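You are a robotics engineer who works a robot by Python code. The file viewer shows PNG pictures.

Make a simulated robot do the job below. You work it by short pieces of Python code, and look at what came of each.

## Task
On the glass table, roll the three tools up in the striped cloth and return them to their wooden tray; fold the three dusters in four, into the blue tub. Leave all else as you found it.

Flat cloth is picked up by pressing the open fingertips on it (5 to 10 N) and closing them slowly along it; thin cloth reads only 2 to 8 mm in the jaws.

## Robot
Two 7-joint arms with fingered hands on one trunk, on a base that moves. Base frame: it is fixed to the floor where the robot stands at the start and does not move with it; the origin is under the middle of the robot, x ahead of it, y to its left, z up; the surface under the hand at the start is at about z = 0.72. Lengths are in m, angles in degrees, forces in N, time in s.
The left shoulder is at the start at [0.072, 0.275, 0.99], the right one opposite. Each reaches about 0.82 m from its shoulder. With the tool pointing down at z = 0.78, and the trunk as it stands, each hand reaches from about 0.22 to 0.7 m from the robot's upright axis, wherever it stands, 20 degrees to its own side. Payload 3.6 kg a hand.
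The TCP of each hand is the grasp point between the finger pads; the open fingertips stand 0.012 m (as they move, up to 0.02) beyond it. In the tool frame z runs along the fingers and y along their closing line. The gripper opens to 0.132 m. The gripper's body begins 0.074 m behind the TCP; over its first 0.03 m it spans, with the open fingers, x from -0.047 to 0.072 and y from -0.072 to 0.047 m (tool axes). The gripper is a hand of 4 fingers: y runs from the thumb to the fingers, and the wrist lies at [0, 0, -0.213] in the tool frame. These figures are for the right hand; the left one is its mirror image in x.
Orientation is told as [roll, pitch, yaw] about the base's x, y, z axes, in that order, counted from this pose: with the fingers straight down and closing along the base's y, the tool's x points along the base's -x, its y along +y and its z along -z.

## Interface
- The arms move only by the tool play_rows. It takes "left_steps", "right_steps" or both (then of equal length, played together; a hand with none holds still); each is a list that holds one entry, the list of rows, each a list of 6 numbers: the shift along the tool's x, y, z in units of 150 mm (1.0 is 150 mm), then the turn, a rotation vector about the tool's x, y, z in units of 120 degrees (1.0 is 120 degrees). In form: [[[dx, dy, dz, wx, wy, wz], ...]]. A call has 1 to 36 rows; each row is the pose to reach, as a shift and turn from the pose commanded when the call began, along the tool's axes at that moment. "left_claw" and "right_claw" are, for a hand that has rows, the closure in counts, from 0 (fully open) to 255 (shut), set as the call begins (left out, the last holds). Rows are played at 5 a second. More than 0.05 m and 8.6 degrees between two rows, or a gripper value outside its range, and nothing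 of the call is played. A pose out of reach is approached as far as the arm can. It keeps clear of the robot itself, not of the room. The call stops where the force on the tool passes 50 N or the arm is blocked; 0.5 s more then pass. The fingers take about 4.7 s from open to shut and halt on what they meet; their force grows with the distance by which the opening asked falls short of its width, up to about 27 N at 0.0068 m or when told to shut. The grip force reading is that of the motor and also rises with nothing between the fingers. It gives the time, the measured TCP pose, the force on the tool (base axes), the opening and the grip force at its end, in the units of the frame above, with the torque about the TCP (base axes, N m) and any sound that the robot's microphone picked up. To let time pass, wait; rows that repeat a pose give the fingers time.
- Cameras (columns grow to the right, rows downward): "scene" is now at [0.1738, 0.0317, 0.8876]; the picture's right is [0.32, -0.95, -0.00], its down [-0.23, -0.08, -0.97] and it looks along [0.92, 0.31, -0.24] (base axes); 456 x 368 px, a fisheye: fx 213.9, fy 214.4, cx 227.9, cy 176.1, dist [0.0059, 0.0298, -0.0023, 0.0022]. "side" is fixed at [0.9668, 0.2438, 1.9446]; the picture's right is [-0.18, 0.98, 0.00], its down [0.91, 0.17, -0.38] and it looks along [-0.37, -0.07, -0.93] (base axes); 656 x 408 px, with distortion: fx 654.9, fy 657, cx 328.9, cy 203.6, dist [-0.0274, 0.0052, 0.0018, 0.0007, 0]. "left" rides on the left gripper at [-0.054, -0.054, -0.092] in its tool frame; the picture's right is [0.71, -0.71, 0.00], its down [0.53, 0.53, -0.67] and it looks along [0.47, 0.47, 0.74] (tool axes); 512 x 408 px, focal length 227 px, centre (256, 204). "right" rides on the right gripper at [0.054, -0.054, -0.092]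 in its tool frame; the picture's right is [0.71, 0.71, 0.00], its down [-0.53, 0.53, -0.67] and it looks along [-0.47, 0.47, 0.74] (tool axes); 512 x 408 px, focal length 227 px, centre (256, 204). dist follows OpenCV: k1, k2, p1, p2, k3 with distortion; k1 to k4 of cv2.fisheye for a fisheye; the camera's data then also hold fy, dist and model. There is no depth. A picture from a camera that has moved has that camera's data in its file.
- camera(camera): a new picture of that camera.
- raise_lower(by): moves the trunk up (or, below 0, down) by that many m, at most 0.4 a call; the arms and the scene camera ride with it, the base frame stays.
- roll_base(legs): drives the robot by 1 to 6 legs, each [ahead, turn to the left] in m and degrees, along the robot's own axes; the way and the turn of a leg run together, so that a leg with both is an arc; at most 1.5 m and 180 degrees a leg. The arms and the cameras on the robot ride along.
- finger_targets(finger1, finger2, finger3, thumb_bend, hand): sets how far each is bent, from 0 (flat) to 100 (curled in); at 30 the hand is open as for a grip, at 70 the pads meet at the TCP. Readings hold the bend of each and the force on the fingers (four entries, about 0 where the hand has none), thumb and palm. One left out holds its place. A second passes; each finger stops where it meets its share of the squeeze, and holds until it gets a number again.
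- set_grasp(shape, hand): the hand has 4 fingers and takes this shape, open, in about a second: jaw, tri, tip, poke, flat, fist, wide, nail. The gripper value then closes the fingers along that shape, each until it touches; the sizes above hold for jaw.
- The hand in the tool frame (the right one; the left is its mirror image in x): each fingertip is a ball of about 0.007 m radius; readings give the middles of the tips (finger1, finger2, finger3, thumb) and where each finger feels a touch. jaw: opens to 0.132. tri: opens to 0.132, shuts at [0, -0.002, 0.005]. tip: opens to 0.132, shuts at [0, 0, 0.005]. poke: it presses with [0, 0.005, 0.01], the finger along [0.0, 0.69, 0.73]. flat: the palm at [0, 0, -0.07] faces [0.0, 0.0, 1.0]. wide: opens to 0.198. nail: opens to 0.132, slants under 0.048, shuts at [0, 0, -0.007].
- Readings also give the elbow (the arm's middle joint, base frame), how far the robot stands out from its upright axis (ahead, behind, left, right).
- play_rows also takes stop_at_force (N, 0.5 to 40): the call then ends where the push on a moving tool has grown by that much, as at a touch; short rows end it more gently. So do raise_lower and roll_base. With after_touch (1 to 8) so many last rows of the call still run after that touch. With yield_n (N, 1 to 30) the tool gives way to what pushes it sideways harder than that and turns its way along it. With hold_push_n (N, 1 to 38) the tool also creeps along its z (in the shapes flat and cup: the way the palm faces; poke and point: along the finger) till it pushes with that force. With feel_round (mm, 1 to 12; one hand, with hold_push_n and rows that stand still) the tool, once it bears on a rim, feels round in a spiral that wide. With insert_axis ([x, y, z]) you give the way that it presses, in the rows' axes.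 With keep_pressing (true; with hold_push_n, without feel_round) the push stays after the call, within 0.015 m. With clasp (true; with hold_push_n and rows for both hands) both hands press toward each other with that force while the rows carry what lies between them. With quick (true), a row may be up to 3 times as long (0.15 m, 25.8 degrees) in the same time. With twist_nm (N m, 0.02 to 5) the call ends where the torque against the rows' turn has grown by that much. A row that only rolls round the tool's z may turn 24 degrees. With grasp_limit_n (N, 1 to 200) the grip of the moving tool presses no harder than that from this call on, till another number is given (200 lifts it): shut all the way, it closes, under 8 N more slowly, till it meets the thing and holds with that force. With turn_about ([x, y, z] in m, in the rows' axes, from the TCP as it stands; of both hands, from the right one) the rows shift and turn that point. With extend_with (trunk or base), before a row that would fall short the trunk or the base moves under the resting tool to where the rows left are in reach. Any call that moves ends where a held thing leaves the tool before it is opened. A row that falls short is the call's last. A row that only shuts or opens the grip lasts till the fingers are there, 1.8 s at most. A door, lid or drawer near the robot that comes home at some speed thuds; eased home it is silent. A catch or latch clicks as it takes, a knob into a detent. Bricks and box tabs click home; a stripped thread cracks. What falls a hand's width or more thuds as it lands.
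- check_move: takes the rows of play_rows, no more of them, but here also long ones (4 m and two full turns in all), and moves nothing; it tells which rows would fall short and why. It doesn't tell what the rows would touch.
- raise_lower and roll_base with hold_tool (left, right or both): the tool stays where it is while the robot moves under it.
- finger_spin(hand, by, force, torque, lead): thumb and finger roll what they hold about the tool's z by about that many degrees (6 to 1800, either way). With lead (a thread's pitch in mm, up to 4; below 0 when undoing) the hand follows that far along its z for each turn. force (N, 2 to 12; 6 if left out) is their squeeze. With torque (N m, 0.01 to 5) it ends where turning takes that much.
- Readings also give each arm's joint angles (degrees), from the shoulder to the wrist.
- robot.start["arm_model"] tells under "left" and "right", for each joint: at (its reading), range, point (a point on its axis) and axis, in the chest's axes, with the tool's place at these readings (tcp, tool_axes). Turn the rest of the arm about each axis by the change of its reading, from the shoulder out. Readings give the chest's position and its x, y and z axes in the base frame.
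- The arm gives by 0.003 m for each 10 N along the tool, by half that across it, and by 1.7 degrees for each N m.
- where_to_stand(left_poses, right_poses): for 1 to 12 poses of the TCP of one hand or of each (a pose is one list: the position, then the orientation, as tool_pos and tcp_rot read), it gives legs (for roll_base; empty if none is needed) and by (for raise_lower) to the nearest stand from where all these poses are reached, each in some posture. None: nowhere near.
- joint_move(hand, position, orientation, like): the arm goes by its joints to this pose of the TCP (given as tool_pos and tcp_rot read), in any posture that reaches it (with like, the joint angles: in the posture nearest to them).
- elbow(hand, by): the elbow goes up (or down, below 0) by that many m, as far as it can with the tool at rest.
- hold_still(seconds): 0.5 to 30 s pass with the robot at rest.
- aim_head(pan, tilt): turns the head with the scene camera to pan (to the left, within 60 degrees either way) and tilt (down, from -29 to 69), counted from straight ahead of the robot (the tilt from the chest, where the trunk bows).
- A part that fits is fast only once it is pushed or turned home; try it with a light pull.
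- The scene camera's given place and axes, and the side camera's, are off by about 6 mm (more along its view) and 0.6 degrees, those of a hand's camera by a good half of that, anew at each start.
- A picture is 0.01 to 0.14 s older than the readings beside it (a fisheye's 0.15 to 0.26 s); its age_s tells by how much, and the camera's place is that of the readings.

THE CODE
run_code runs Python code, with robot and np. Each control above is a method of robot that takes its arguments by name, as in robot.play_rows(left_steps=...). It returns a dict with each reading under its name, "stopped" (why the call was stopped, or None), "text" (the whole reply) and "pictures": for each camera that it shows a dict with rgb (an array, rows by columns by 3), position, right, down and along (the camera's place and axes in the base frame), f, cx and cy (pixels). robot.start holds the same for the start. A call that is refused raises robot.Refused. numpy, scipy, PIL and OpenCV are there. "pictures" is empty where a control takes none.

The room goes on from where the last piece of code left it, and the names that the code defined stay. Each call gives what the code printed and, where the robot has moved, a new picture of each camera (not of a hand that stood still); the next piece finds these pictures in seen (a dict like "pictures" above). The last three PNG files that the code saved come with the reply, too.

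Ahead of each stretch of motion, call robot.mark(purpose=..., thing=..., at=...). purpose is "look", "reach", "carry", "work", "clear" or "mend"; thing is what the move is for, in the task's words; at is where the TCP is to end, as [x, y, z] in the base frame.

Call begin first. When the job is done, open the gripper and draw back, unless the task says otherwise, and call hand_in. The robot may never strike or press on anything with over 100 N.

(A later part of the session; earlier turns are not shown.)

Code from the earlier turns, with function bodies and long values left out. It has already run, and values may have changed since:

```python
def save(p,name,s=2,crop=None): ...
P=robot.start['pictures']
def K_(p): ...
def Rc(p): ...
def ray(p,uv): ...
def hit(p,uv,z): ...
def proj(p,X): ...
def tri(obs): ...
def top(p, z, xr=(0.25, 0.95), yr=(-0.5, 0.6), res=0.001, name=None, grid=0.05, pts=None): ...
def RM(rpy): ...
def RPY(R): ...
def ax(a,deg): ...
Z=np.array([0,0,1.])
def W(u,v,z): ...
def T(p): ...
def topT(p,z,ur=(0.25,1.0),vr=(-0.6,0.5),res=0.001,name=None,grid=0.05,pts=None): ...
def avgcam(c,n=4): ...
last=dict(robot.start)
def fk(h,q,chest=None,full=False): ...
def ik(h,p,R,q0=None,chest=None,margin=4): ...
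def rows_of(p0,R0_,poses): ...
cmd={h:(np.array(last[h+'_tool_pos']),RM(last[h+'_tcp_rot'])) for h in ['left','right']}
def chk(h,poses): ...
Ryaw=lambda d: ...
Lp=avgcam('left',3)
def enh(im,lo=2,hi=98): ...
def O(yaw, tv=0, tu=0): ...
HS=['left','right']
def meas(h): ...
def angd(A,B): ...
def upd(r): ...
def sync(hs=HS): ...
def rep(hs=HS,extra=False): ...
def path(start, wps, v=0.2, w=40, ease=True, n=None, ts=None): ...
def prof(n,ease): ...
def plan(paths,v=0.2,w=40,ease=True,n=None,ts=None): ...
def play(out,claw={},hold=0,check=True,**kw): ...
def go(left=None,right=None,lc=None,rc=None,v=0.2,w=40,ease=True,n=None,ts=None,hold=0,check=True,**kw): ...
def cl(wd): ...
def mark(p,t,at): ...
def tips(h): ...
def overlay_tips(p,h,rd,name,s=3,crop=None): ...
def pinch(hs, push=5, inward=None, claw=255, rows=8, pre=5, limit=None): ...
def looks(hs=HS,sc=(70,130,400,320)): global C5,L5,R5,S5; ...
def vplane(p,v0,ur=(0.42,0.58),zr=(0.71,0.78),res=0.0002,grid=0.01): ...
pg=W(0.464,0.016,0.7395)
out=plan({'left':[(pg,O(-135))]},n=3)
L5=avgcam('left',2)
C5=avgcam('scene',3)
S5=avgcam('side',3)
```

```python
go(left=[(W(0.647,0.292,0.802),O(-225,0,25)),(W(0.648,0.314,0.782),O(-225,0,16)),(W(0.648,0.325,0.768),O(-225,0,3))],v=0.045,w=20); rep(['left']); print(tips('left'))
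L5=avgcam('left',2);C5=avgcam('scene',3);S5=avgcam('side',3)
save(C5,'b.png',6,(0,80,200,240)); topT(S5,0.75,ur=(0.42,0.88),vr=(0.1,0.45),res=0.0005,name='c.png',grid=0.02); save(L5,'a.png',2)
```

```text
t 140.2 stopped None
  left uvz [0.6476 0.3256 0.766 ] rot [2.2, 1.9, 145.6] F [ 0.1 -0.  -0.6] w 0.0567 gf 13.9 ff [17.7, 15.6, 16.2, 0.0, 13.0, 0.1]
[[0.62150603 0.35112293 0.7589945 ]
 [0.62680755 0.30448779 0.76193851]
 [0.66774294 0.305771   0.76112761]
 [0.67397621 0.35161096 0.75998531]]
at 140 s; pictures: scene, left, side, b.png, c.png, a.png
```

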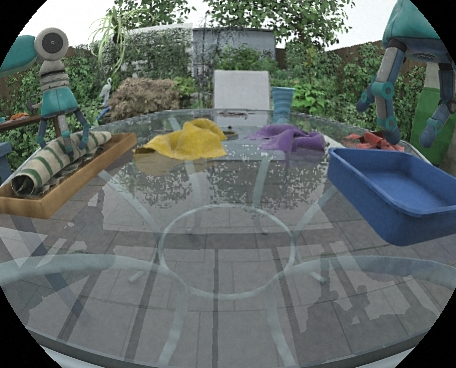

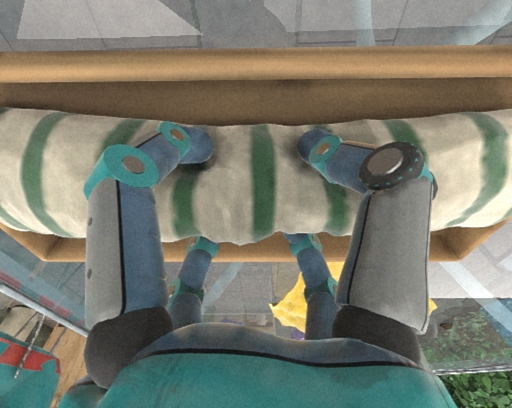

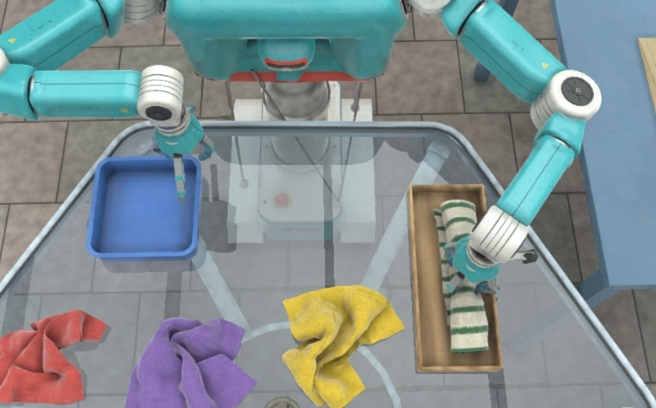

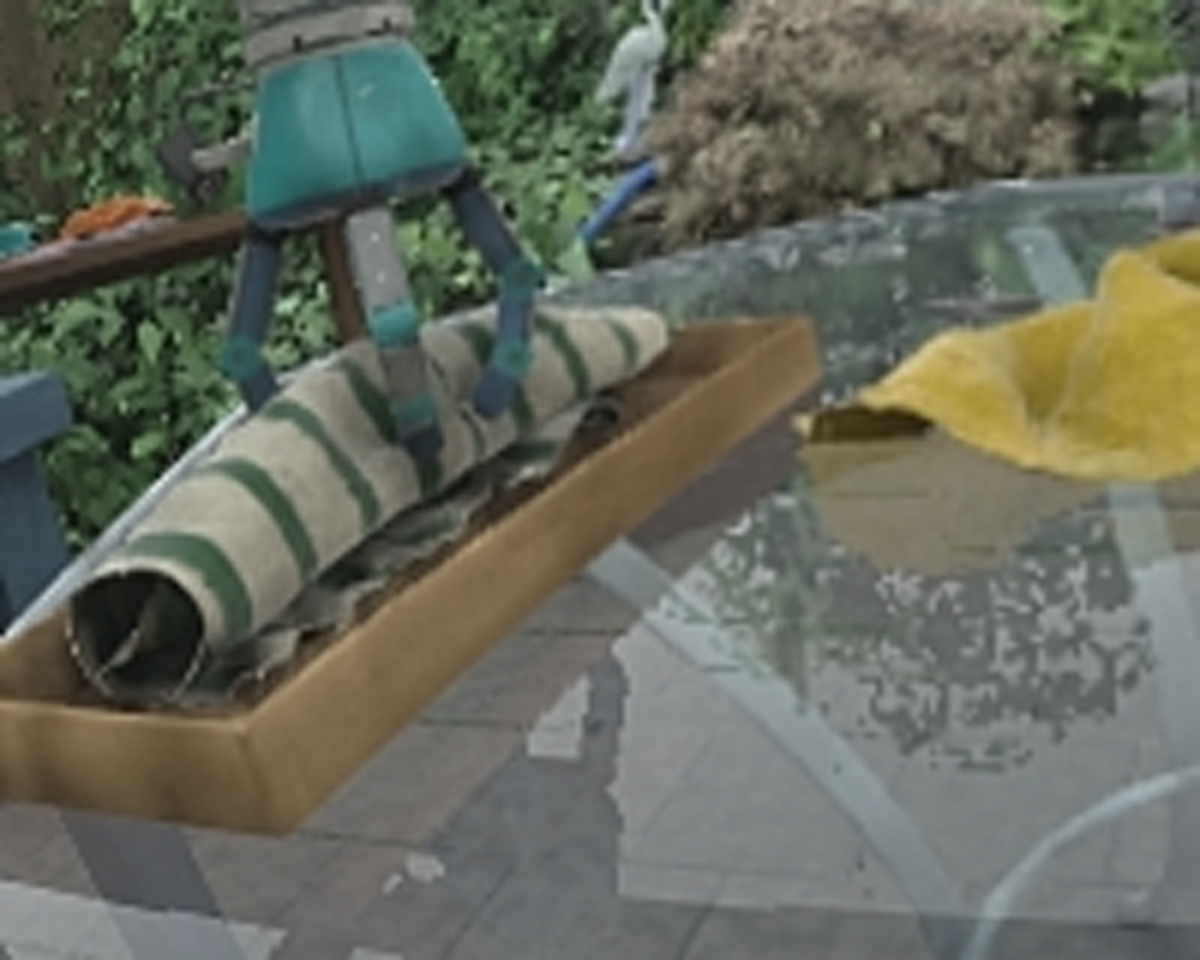

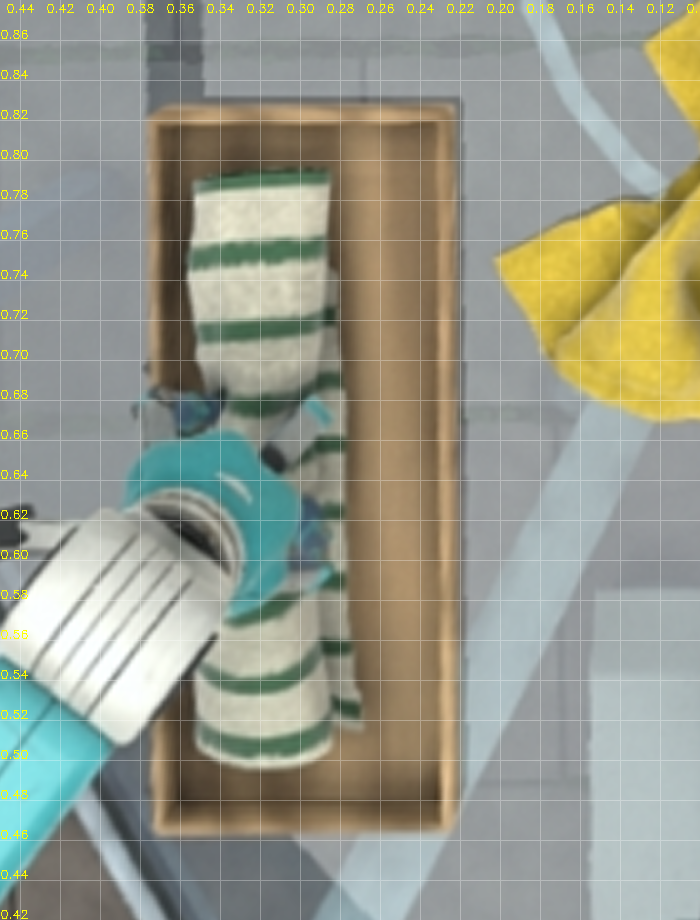

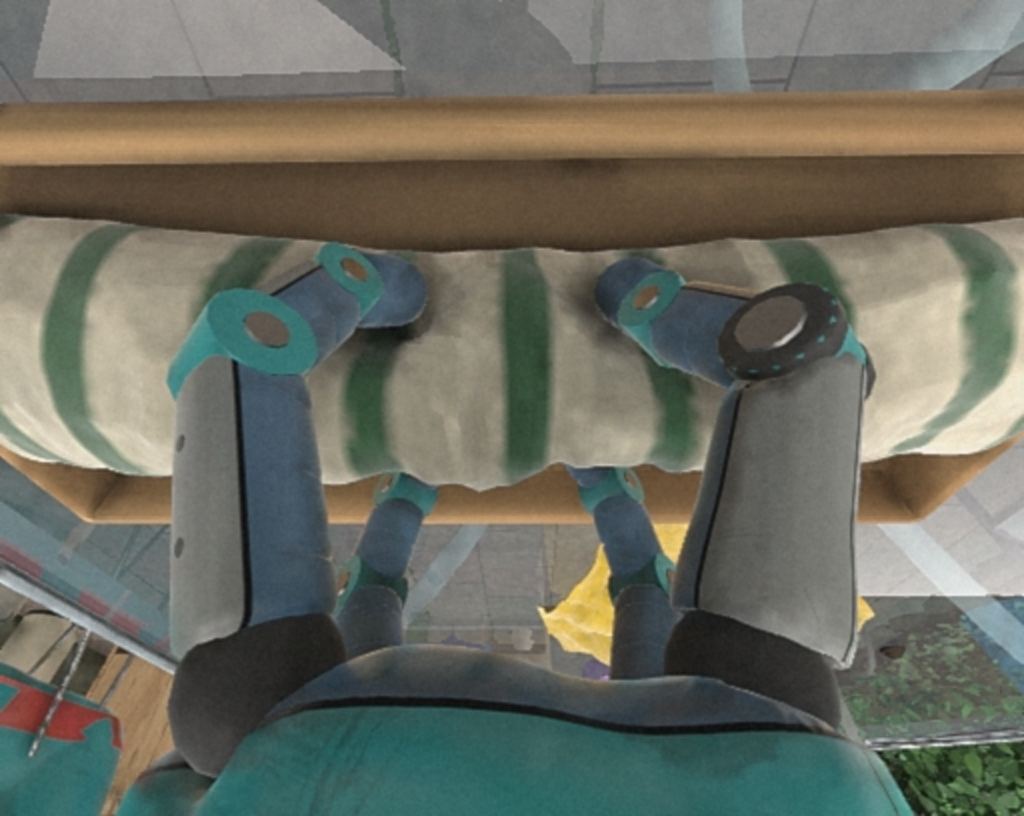

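```python
mark('work','roll of tools',W(0.648,0.306,0.756))
go(left=[(W(0.648,0.316,0.761),O(-225,0,-18)),(W(0.648,0.305,0.757),O(-225,0,-35))],v=0.04,w=22); rep(['left']); print(tips('left'))
C5=avgcam('scene',3); save(C5,'a.png',6,(0,80,200,240))
mark('clear','roll of tools',W(0.648,0.27,0.83))
go(left=[(W(0.648,0.303,0.757),O(-225,0,-35)),(W(0.648,0.298,0.760),O(-225,0,-30)),(W(0.648,0.292,0.775),O(-225,0,-20)),(W(0.648,0.275,0.83),O(-220,0,-8))],lc=cl(0.092),ts=[0.7,0.6,0.7,0.8]); rep(['left'])
L5=avgcam('left',2);C5=avgcam('scene',3);S5=avgcam('side',3)
save(C5,'b.png',6,(0,80,200,240)); topT(S5,0.75,ur=(0.42,0.88),vr=(0.1,0.45),res=0.0005,name='c.png',grid=0.02)
```

```text
t 142.5 stopped None
  left uvz [0.6479 0.3046 0.757 ] rot [-26.5, -24.2, 151.2] F [ 0.3 -0.7  4.4] w 0.0567 gf 13.9 ff [19.9, 15.9, 16.0, 0.0, 13.5, 0.0]
[[0.62191286 0.32908916 0.76726901]
 [0.62705874 0.29059461 0.74074922]
 [0.66799919 0.291964   0.74086879]
 [0.67438288 0.32868013 0.76830297]]
t 147.0 stopped None
  left uvz [0.6481 0.2753 0.8281] rot [-6.0, -5.2, 150.7] F [0.  0.1 0.3] w 0.0926 gf 0.1 ff [0.0, 0.1, 0.0, 0.0, 0.0, 0.1]
at 147 s; pictures: scene, left, side, a.png, b.png, c.png
```

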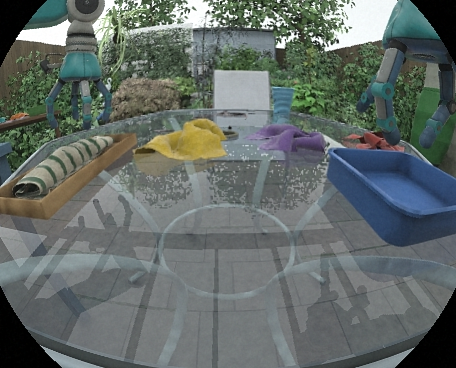

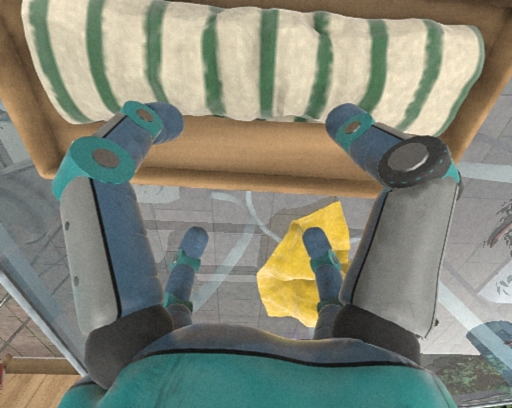

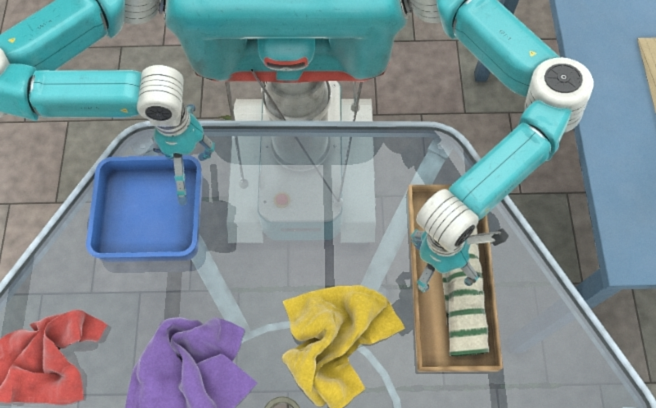

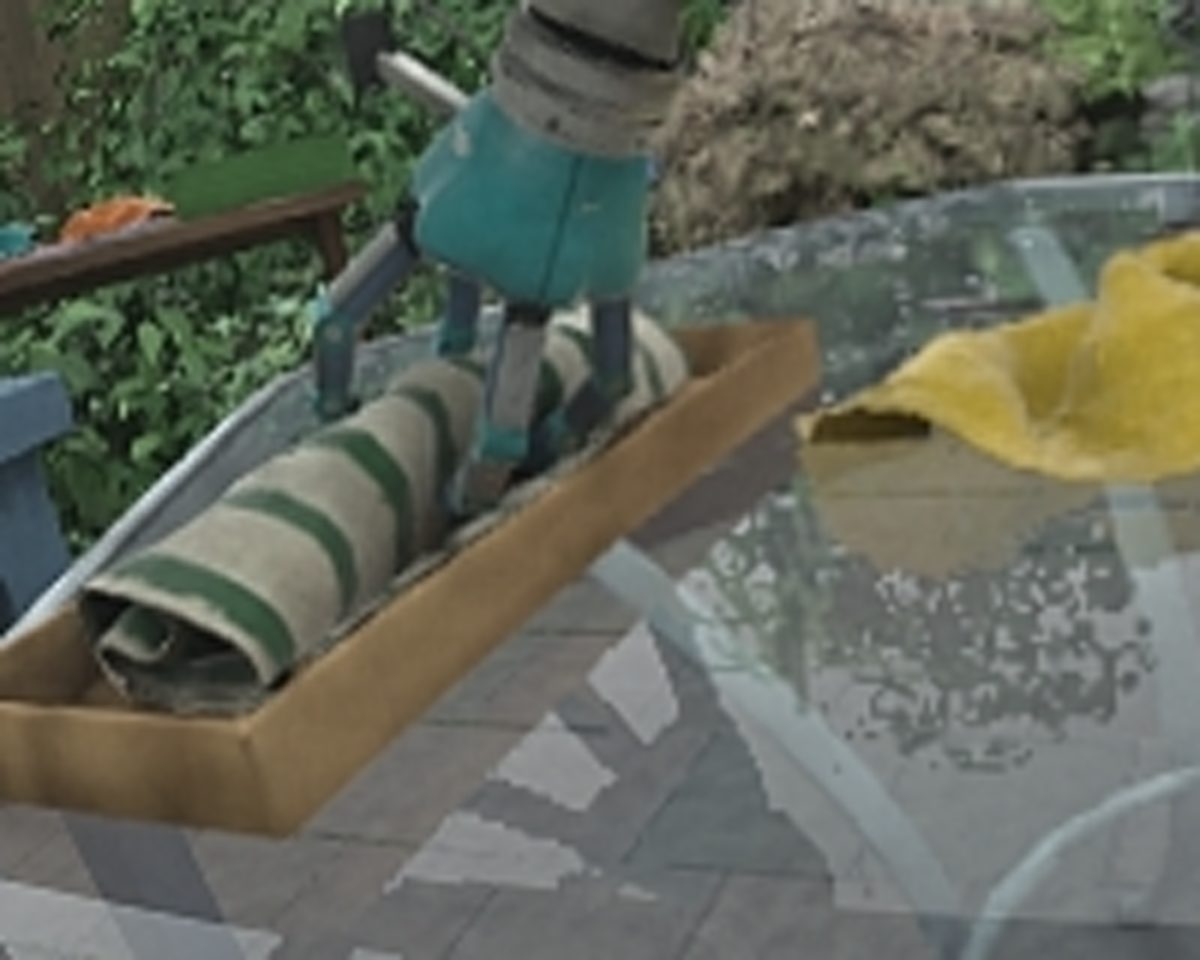

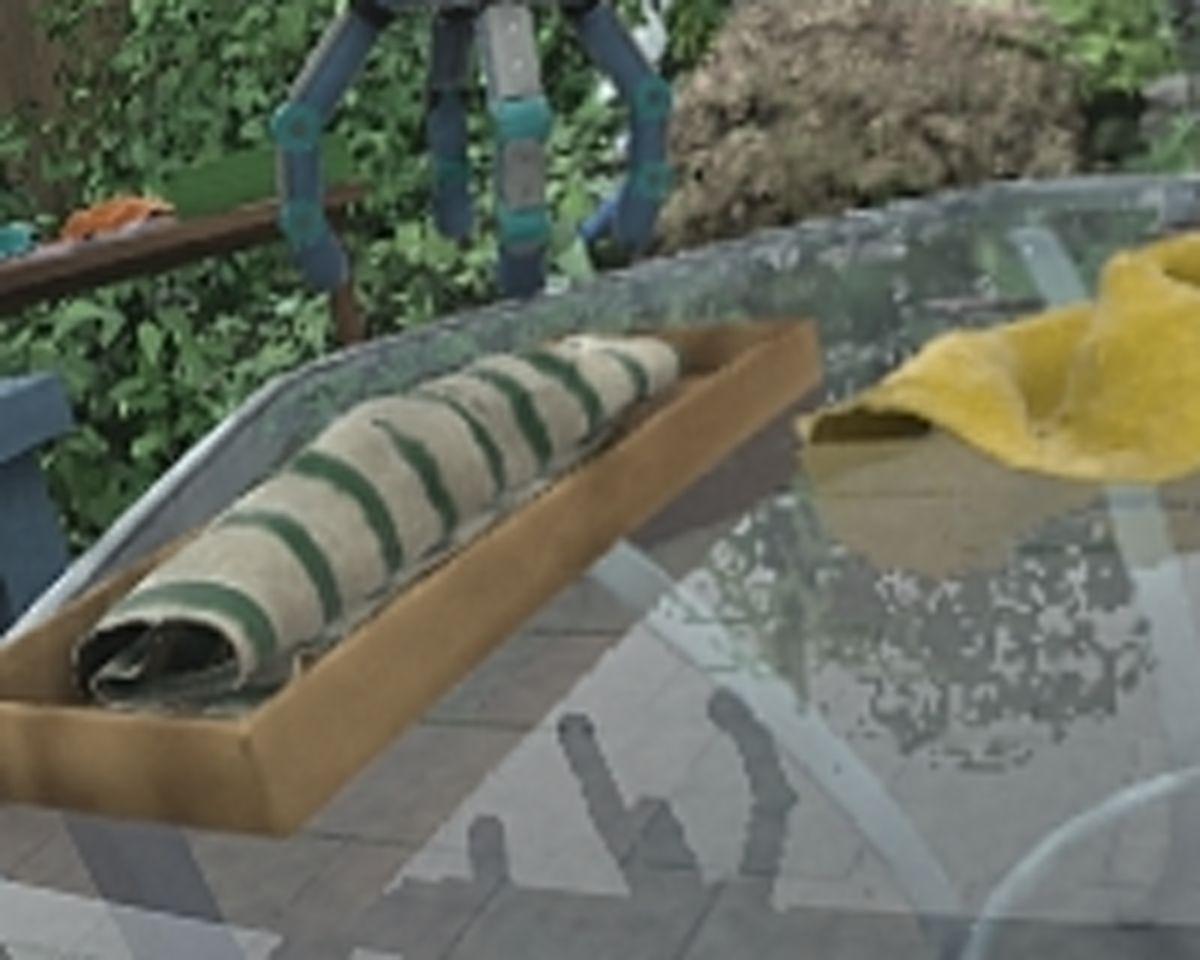

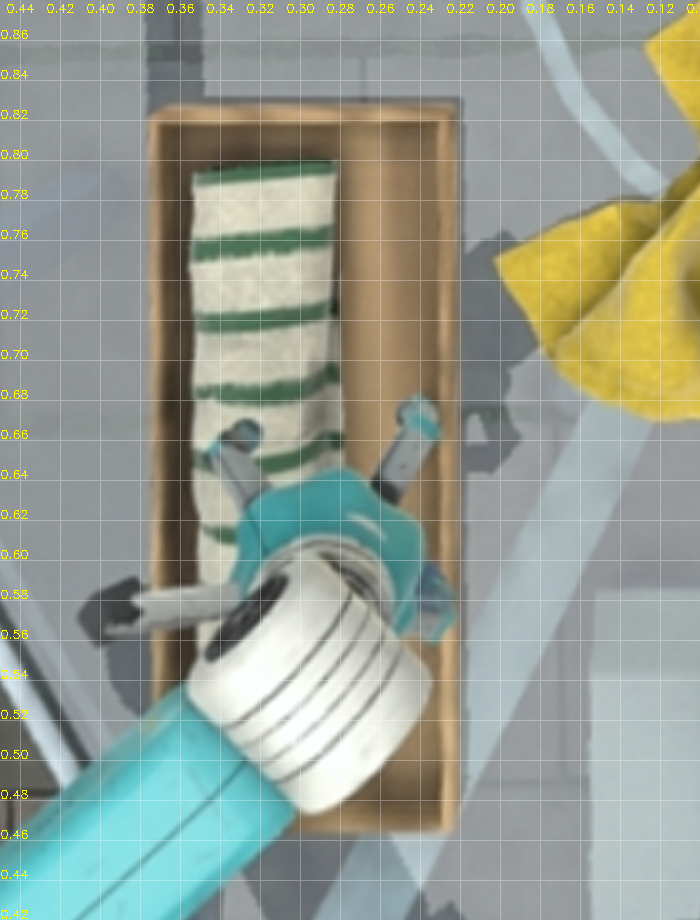

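```python
S5=avgcam('side',6)
topT(S5,0.735,ur=(0.63,0.90),vr=(-0.08,0.24),res=0.0003,name='a.png',grid=0.02)
save(C5,'b.png',8,(115,100,255,175))
save(L5,'c.png',6,(230,180,380,340))
```

```text
at 147 s; pictures: a.png, b.png, c.png
```

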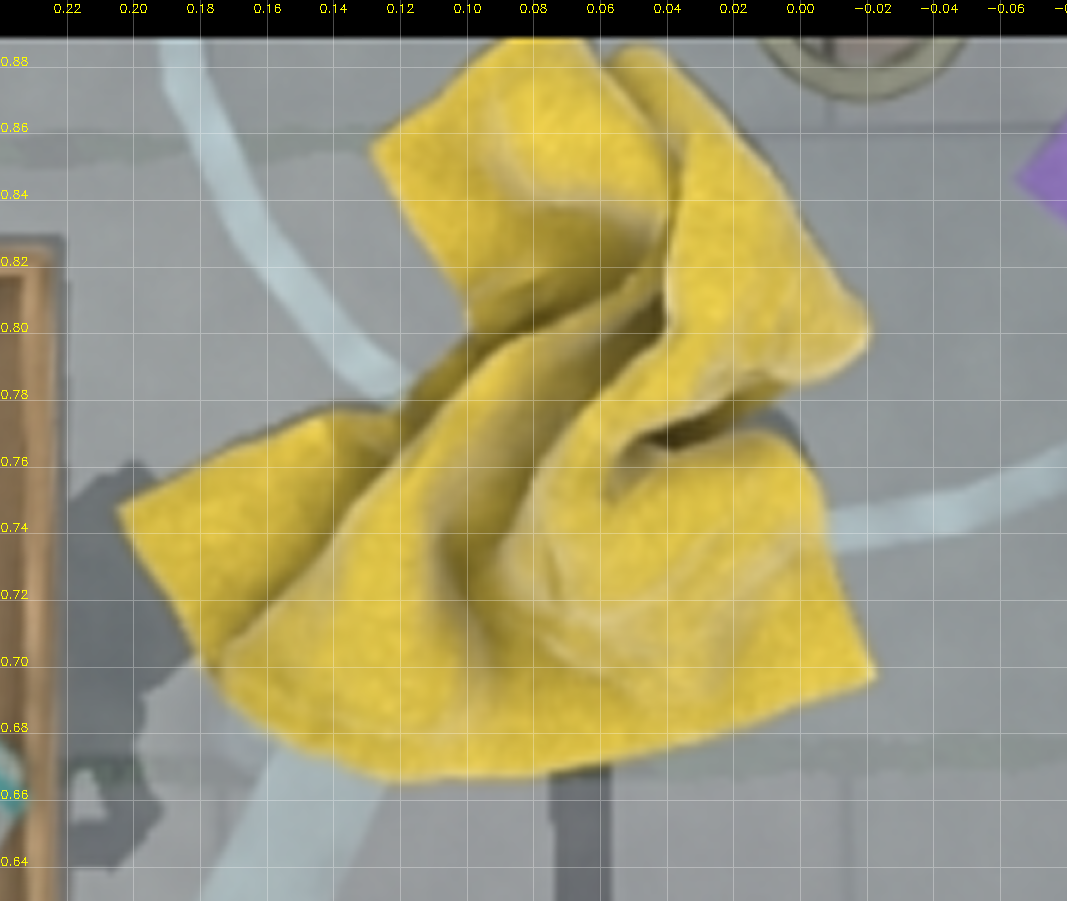

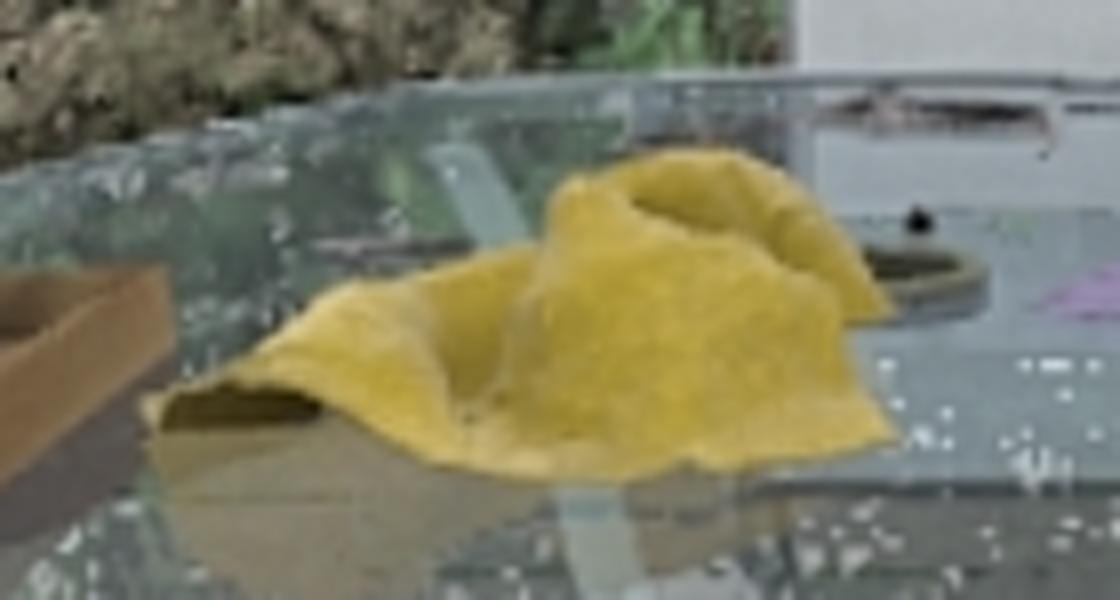

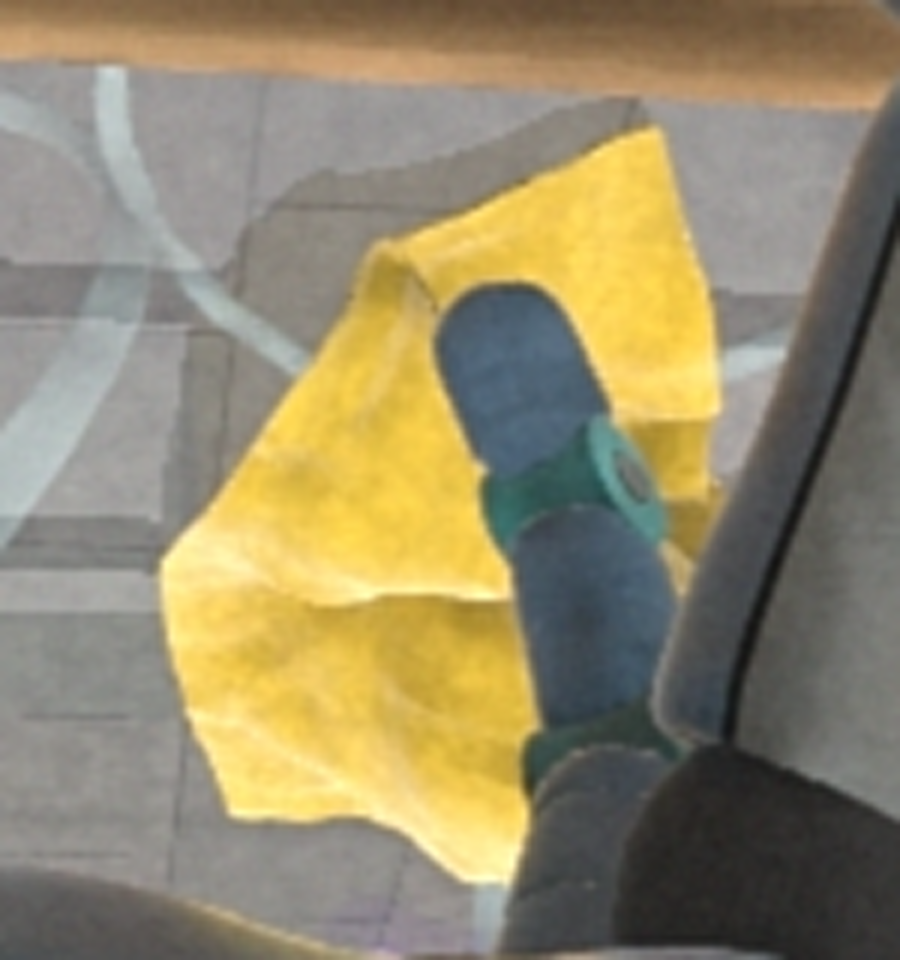

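```python
def hd(a): return np.array([np.cos(np.radians(a)),np.sin(np.radians(a))])
A=np.array([0.750,0.204+0.006])+0.030*hd(-106); B=np.array([0.700-0.004,-0.022-0.003])+0.030*hd(62); print(A,B)
print(chk('left',[(W(*A,0.80),O(-270)),(W(*A,0.733),O(-286))]).split('\n')[0])
print(chk('right',[(W(0.6,-0.1,0.83),O(30)),(W(*B,0.80),O(60)),(W(*B,0.731),O(62))]).split('\n')[0])
for h,p,R in [('left',W(*A,0.733),O(-286)),('right',W(*B,0.731),O(62)),('right',W(*B,0.731),O(62,-4,-2))]: print(h,ik(h,p,R))
for z,tv,u in [(1.0,0,0.5),(1.0,-25,0.5),(1.02,-25,0.47),(0.9,-10,0.58),(0.75,0,0.45)]:
    print(z,tv,u,ik('left',W(u,0.125,z),O(-225,tv)),ik('right',W(u,-0.115,z),O(45,tv)))
```

```text
[0.74173088 0.18116215] [0.71008415 0.00148843]
every row is in reach
right hand would fall short: row 2, 3 (row 2: the arm is stretched; short by 0.008 m and 2.0 degrees; the last pose is in reach with the trunk moved by -0.05 m; with extend_with the robot looks for a place from which the rows are in reach)
left (array([  91.,   32.,  -76.,   47.,   91.,  -85., -164.]), 0.0)
right (array([ 102.,   -4.,  -88.,   11.,  104.,  -83., -118.]), 5.1)
right (array([  99.,    5.,  -79.,   31.,   92.,  -80., -107.]), 0.0)
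1.0 0 0.5 (array([ 115.,   56.,  -64.,  105.,  119., -104.,  -56.]), 0.0) (array([ 111.,   47.,  -57.,  101.,  115., -109.,  -49.]), 0.0)
1.0 -25 0.5 (array([ 112.,   58.,  -55.,  124.,  100., -103.,  -43.]), 0.0) (array([ 117.,   52.,  -60.,  120.,   99., -101.,  -40.]), 0.0)
1.02 -25 0.47 (array([ 119.,   60.,  -57.,  126.,  106., -102.,  -40.]), 0.0) (array([ 121.,   52.,  -58.,  121.,  104., -103.,  -36.]), 0.0)
0.9 -10 0.58 (array([103.,  54., -68., 106.,  96., -94., -60.]), 0.0) (array([105.,  47., -69., 102.,  96., -94., -56.]), 0.0)
0.75 0 0.45 (array([ 86.,  52., -74., 130.,  87., -86., -40.]), 0.0) (array([ 91.,  45., -78., 126.,  88., -84., -35.]), 0.0)
at 147 s; pictures: scene, side
```

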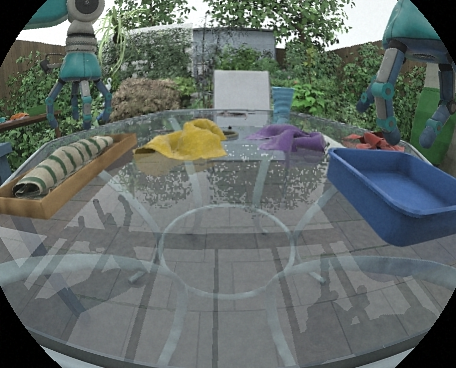

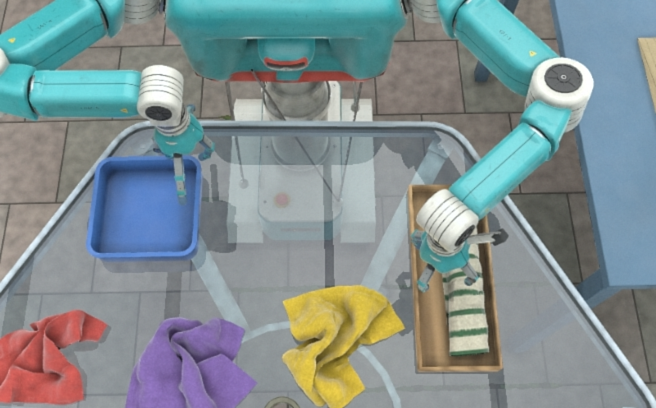

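```python
def plane(p,a,b):
    n=np.cross(ray(p,a)[0],ray(p,b)[0]); n/=np.linalg.norm(n); return n,n@p['position']
def line_at(pl,z):
    return np.linalg.solve(np.array([pl[0][0],pl[1][0],Z]),[pl[0][1],pl[1][1],z])
ps=plane(P['side'],(253,23),(304,119))
for nm,pl in [('L a',plane(Lp,(435,50),(511,102))),('L b',plane(Lp,(433,120),(511,150)))]:
    print(nm,[np.round(line_at([ps,pl],z),3) for z in (0.3,0.6,0.72,0.8)])
# two side views from two stands also give the strut
save(P['side'],'a.png',6,(190,0,400,130)); save(S5,'b.png',6,(160,20,410,240)); save(Lp,'c.png',6,(400,0,512,200))
```

```text
L a [array([0.264, 0.153, 0.3  ]), array([0.635, 0.347, 0.6  ]), array([0.784, 0.424, 0.72 ]), array([0.883, 0.476, 0.8  ])]
L b [array([1.223, 0.853, 0.3  ]), array([1.377, 0.888, 0.6  ]), array([1.439, 0.903, 0.72 ]), array([1.48 , 0.912, 0.8  ])]
at 147 s; pictures: a.png, b.png, c.png
```

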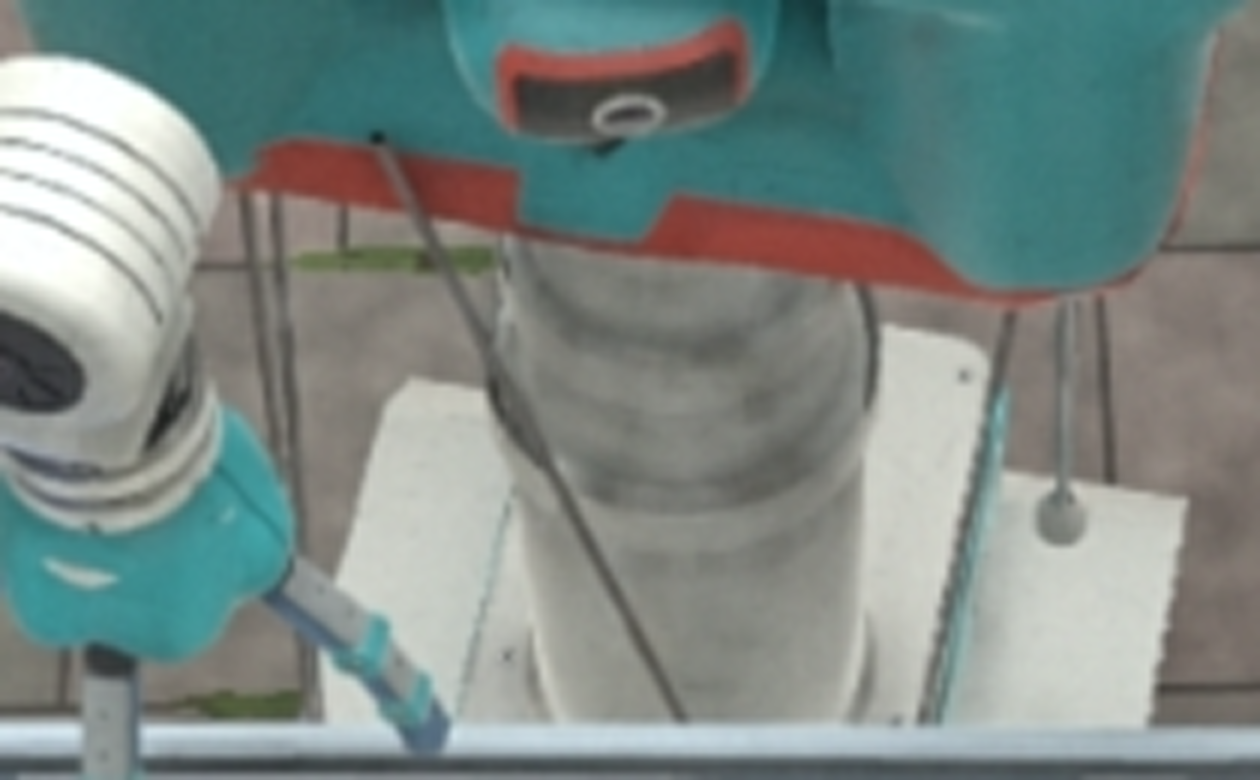

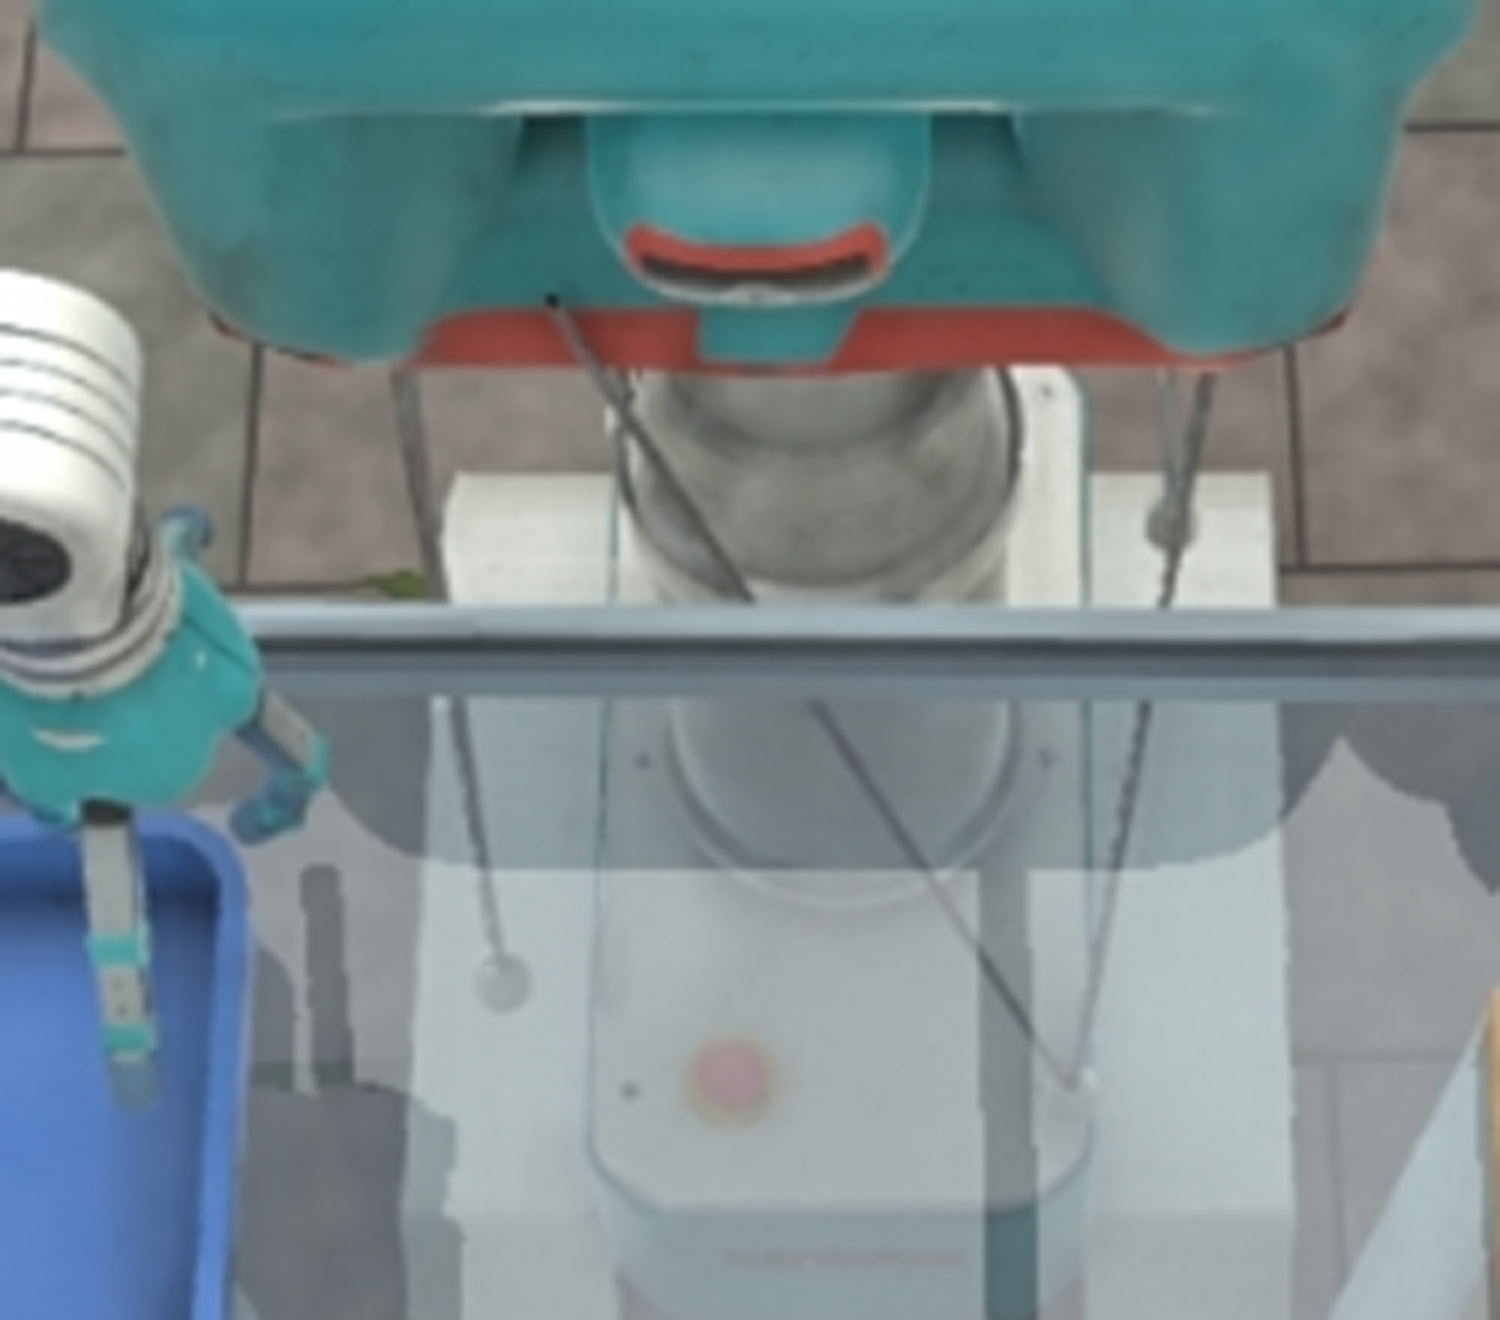

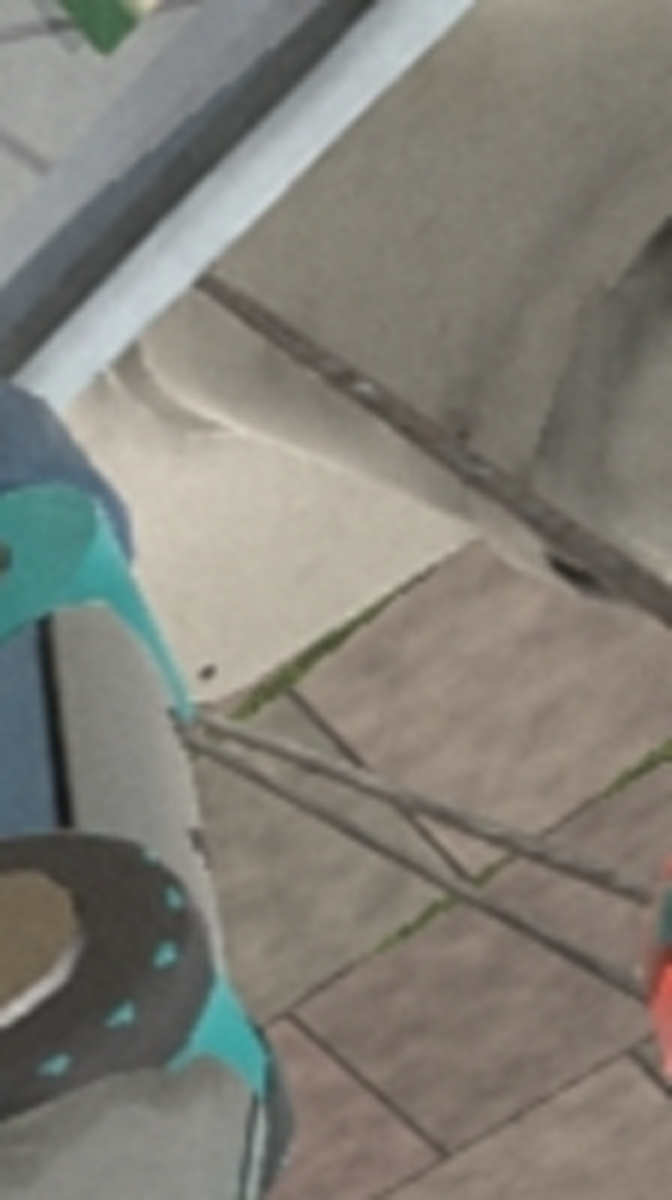

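```python
def inrobot(p,xyh):
    Rz=ax(Z,xyh[2]); q=dict(p); q['position']=Rz.T@(np.array(p['position'])-np.array([xyh[0],xyh[1],0]))
    for k in('right','down','along'): q[k]=Rz.T@np.array(p[k])
    return q
q0=inrobot(P['side'],robot.start['robot x, y, heading']); q1=inrobot(S5,last['robot x, y, heading'])
print('top',tri([(q0,(253,22.8)),(q1,(252,69.8))]))
print('chest lower rim',tri([(q0,(190+640/6,238/6)),(q1,(160+832/6,20+358/6))]))
pl=[plane(q0,(253,22.8),(190+685/6,720/6)),plane(q1,(252,69.8),(339,201))]
print([np.round(line_at(pl,z),3) for z in (0.3,0.6,0.72,0.8)],[np.round(hit(q1,(339,201),z),3) for z in(0.2,0.3,0.4)])
```

```text
top (array([ 0.11726661, -0.07966698,  0.78888322]), [np.float64(0.0006), np.float64(0.0006)])
chest lower rim (array([0.12364439, 0.01667815, 0.76151515]), [np.float64(0.0005), np.float64(0.0005)])
[array([0.187, 0.095, 0.3  ]), array([ 0.15 , -0.008,  0.6  ]), array([ 0.135, -0.05 ,  0.72 ]), array([ 0.126, -0.077,  0.8  ])] [array([0.168, 0.11 , 0.2  ]), array([0.209, 0.108, 0.3  ]), array([0.251, 0.107, 0.4  ])]
at 147 s; pictures: none, as the robot has not moved
```

```python
mark('reach','yellow duster (two corners)',W(*A,0.735))
r=upd(robot.roll_base(legs=[[0.03,0]])); sync(); print(last['robot x, y, heading'],r['stopped'])
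upd(robot.set_grasp(shape='tip',hand='left'))
go(left=[(W(0.715,0.215,0.825),O(-260,0,-2)),(W(*A,0.785),O(-283))],right=[(W(0.61,-0.11,0.83),O(30)),(W(0.69,-0.015,0.81),O(55)),(W(*B,0.785),O(60))],lc=cl(0.034),rc=cl(0.034),v=0.15,w=32,grasp_limit_n=10); rep(HS,True)
L5=avgcam('left',2);R5=avgcam('right',2)
topT(L5,0.724,ur=(0.65,0.83),vr=(0.08,0.27),res=0.0003,name='a.png',grid=0.01,pts=tips('left'))
topT(R5,0.721,ur=(0.62,0.80),vr=(-0.08,0.11),res=0.0003,name='b.png',grid=0.01,pts=tips('right')); print(tips('left'),tips('right'))
```

```text
[0.134, 0.0039, 10.6] None
t 152.0 stopped None
  left uvz [0.7415 0.1813 0.7846] rot [0.1, -0.1, 87.3] F [0.  0.2 0.4] w 0.0335 gf 0.1 ff [0.1, 0.1, 0.0, 0.0, 0.0, 0.1]
    tips [[-0.0924, 0.0003, -0.0064], [0.0003, 0.0226, 0.0051], [0.0929, 0.0003, -0.0061], [-0.0003, -0.023, 0.0056]] bend [8.0, 60.0, 9.0, 59.0] q [92.8, 40.8, -73.2, 63.3, 92.0, -90.1, -151.7]
  right uvz [0.7099 0.0019 0.7844] rot [0.0, -0.2, 70.5] F [-0.2 -0.1 -0.1] w 0.0338 gf 0.0 ff [0.1, 0.0, 0.1, 0.0, 0.1, 0.1]
    tips [[0.0956, 0.0007, -0.0086], [0.0003, 0.0244, 0.0051], [-0.0954, 0.0005, -0.0089], [-0.0004, -0.024, 0.0058]] bend [6.0, 60.0, 6.0, 60.0] q [101.6, 10.4, -73.8, 42.1, 91.6, -89.9, -97.9]
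[[0.76217267 0.2713712  0.79116177]
 [0.71942748 0.18616212 0.77953894]
 [0.72017385 0.09089436 0.79053836]
 [0.76397608 0.1764124  0.7789604 ]] [[ 0.66162509 -0.08067193  0.79266624]
 [ 0.68860907  0.01379845  0.77929898]
 [ 0.75700852  0.08480374  0.79363295]
 [ 0.73091703 -0.00971942  0.77860143]]
at 152 s; pictures: scene, right, left, side, a.png, b.png
```

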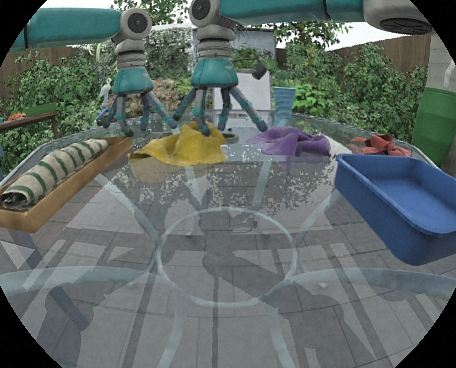

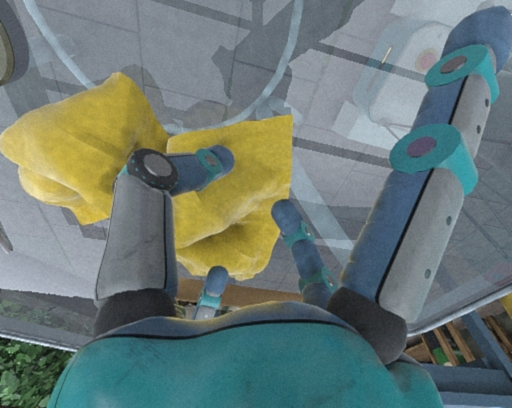

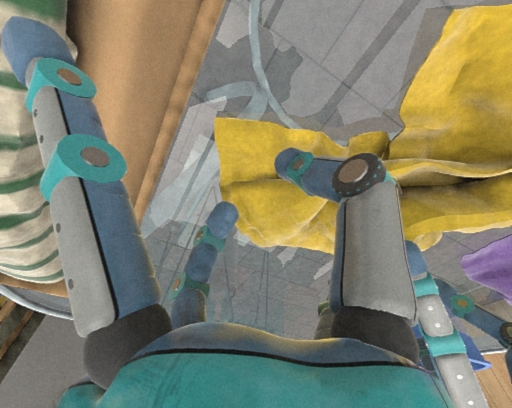

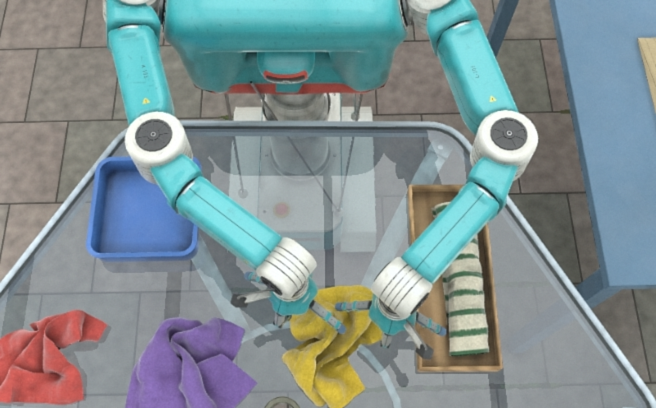

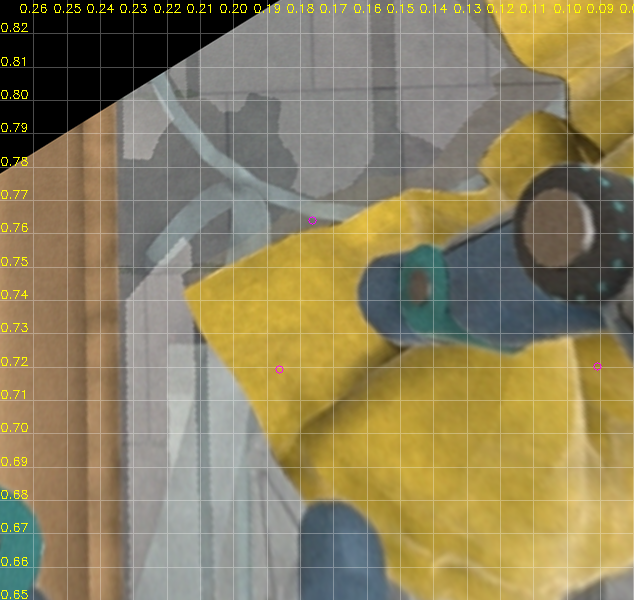

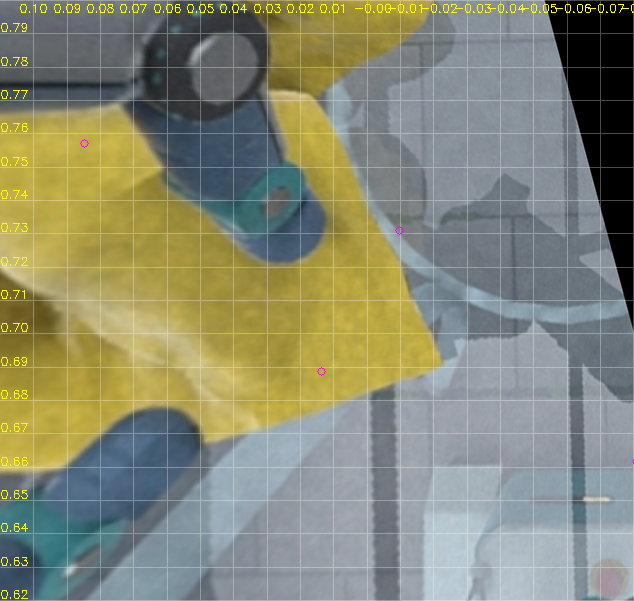

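```python
go(left=[(W(0.733,0.182,0.760),O(-285)),(W(0.733,0.182,0.740),O(-285))],right=[(W(0.705,0.009,0.758),O(65)),(W(0.705,0.009,0.737),O(65))],v=0.06); rep(HS)
pinch(HS,5,None,rows=5)
L5=avgcam('left',2);R5=avgcam('right',2)
save(L5,'a.png',4,(140,80,400,300));save(R5,'b.png',4,(112,80,372,300))
```

```text
t 153.4 stopped None
  left uvz [0.7326 0.1825 0.7402] rot [0.2, -0.1, 85.4] F [-0.1  0.1  0.1] w 0.0335 gf 0.1 ff [0.0, 0.0, 0.0, 0.1, 0.0, 0.0]
  right uvz [0.7047 0.0094 0.736 ] rot [0.1, 0.2, 75.7] F [-0.3 -0.1  0.2] w 0.0338 gf 0.1 ff [0.1, 0.1, 0.0, 0.1, 0.0, 0.0]
t 154.6 stopped None
  left uvz [0.7328 0.1818 0.7334] rot [0.2, -0.1, 85.4] F [-0.4  0.4  4.7] w 0.0348 gf 0.0 ff [0.1, 0.0, 0.1, 0.0, 0.1, 0.0]
  right uvz [0.7047 0.0099 0.7309] rot [0.0, 0.1, 75.7] F [-0.2  0.3  4.5] w 0.0348 gf 0.2 ff [0.0, 0.1, 0.0, 0.1, 0.1, 0.1]
t 158.3 stopped None
  left uvz [0.7327 0.1816 0.7349] rot [-0.1, -0.1, 85.4] F [0.4 0.2 4.9] w 0.0 gf 10.3 ff [0.4, 0.0, 0.0, 0.0, 0.0, 0.0]
    tips [[-0.0772, -0.0002, 0.0041], [-0.0005, 0.0081, 0.0053], [0.0801, 0.0001, 0.0027], [0.0008, -0.0056, 0.0061]] bend [26.0, 69.0, 23.0, 70.0] q [87.7, 40.6, -73.8, 66.2, 89.0, -85.7, -151.9]
  right uvz [0.7044 0.0094 0.7321] rot [0.0, 0.1, 75.6] F [-0.5  0.3  4.6] w 0.0 gf 9.6 ff [0.1, 0.0, 0.1, 0.0, 0.0, 0.0]
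    tips [[0.0809, -0.0003, 0.0019], [-0.0003, 0.0084, 0.0058], [-0.0745, -0.0003, 0.0035], [0.0008, -0.0058, 0.0065]] bend [22.0, 69.0, 28.0, 70.0] q [97.1, 7.2, -74.9, 40.4, 88.5, -86.1, -102.9]
at 158 s; pictures: scene, right, left, side, a.png, b.png
```

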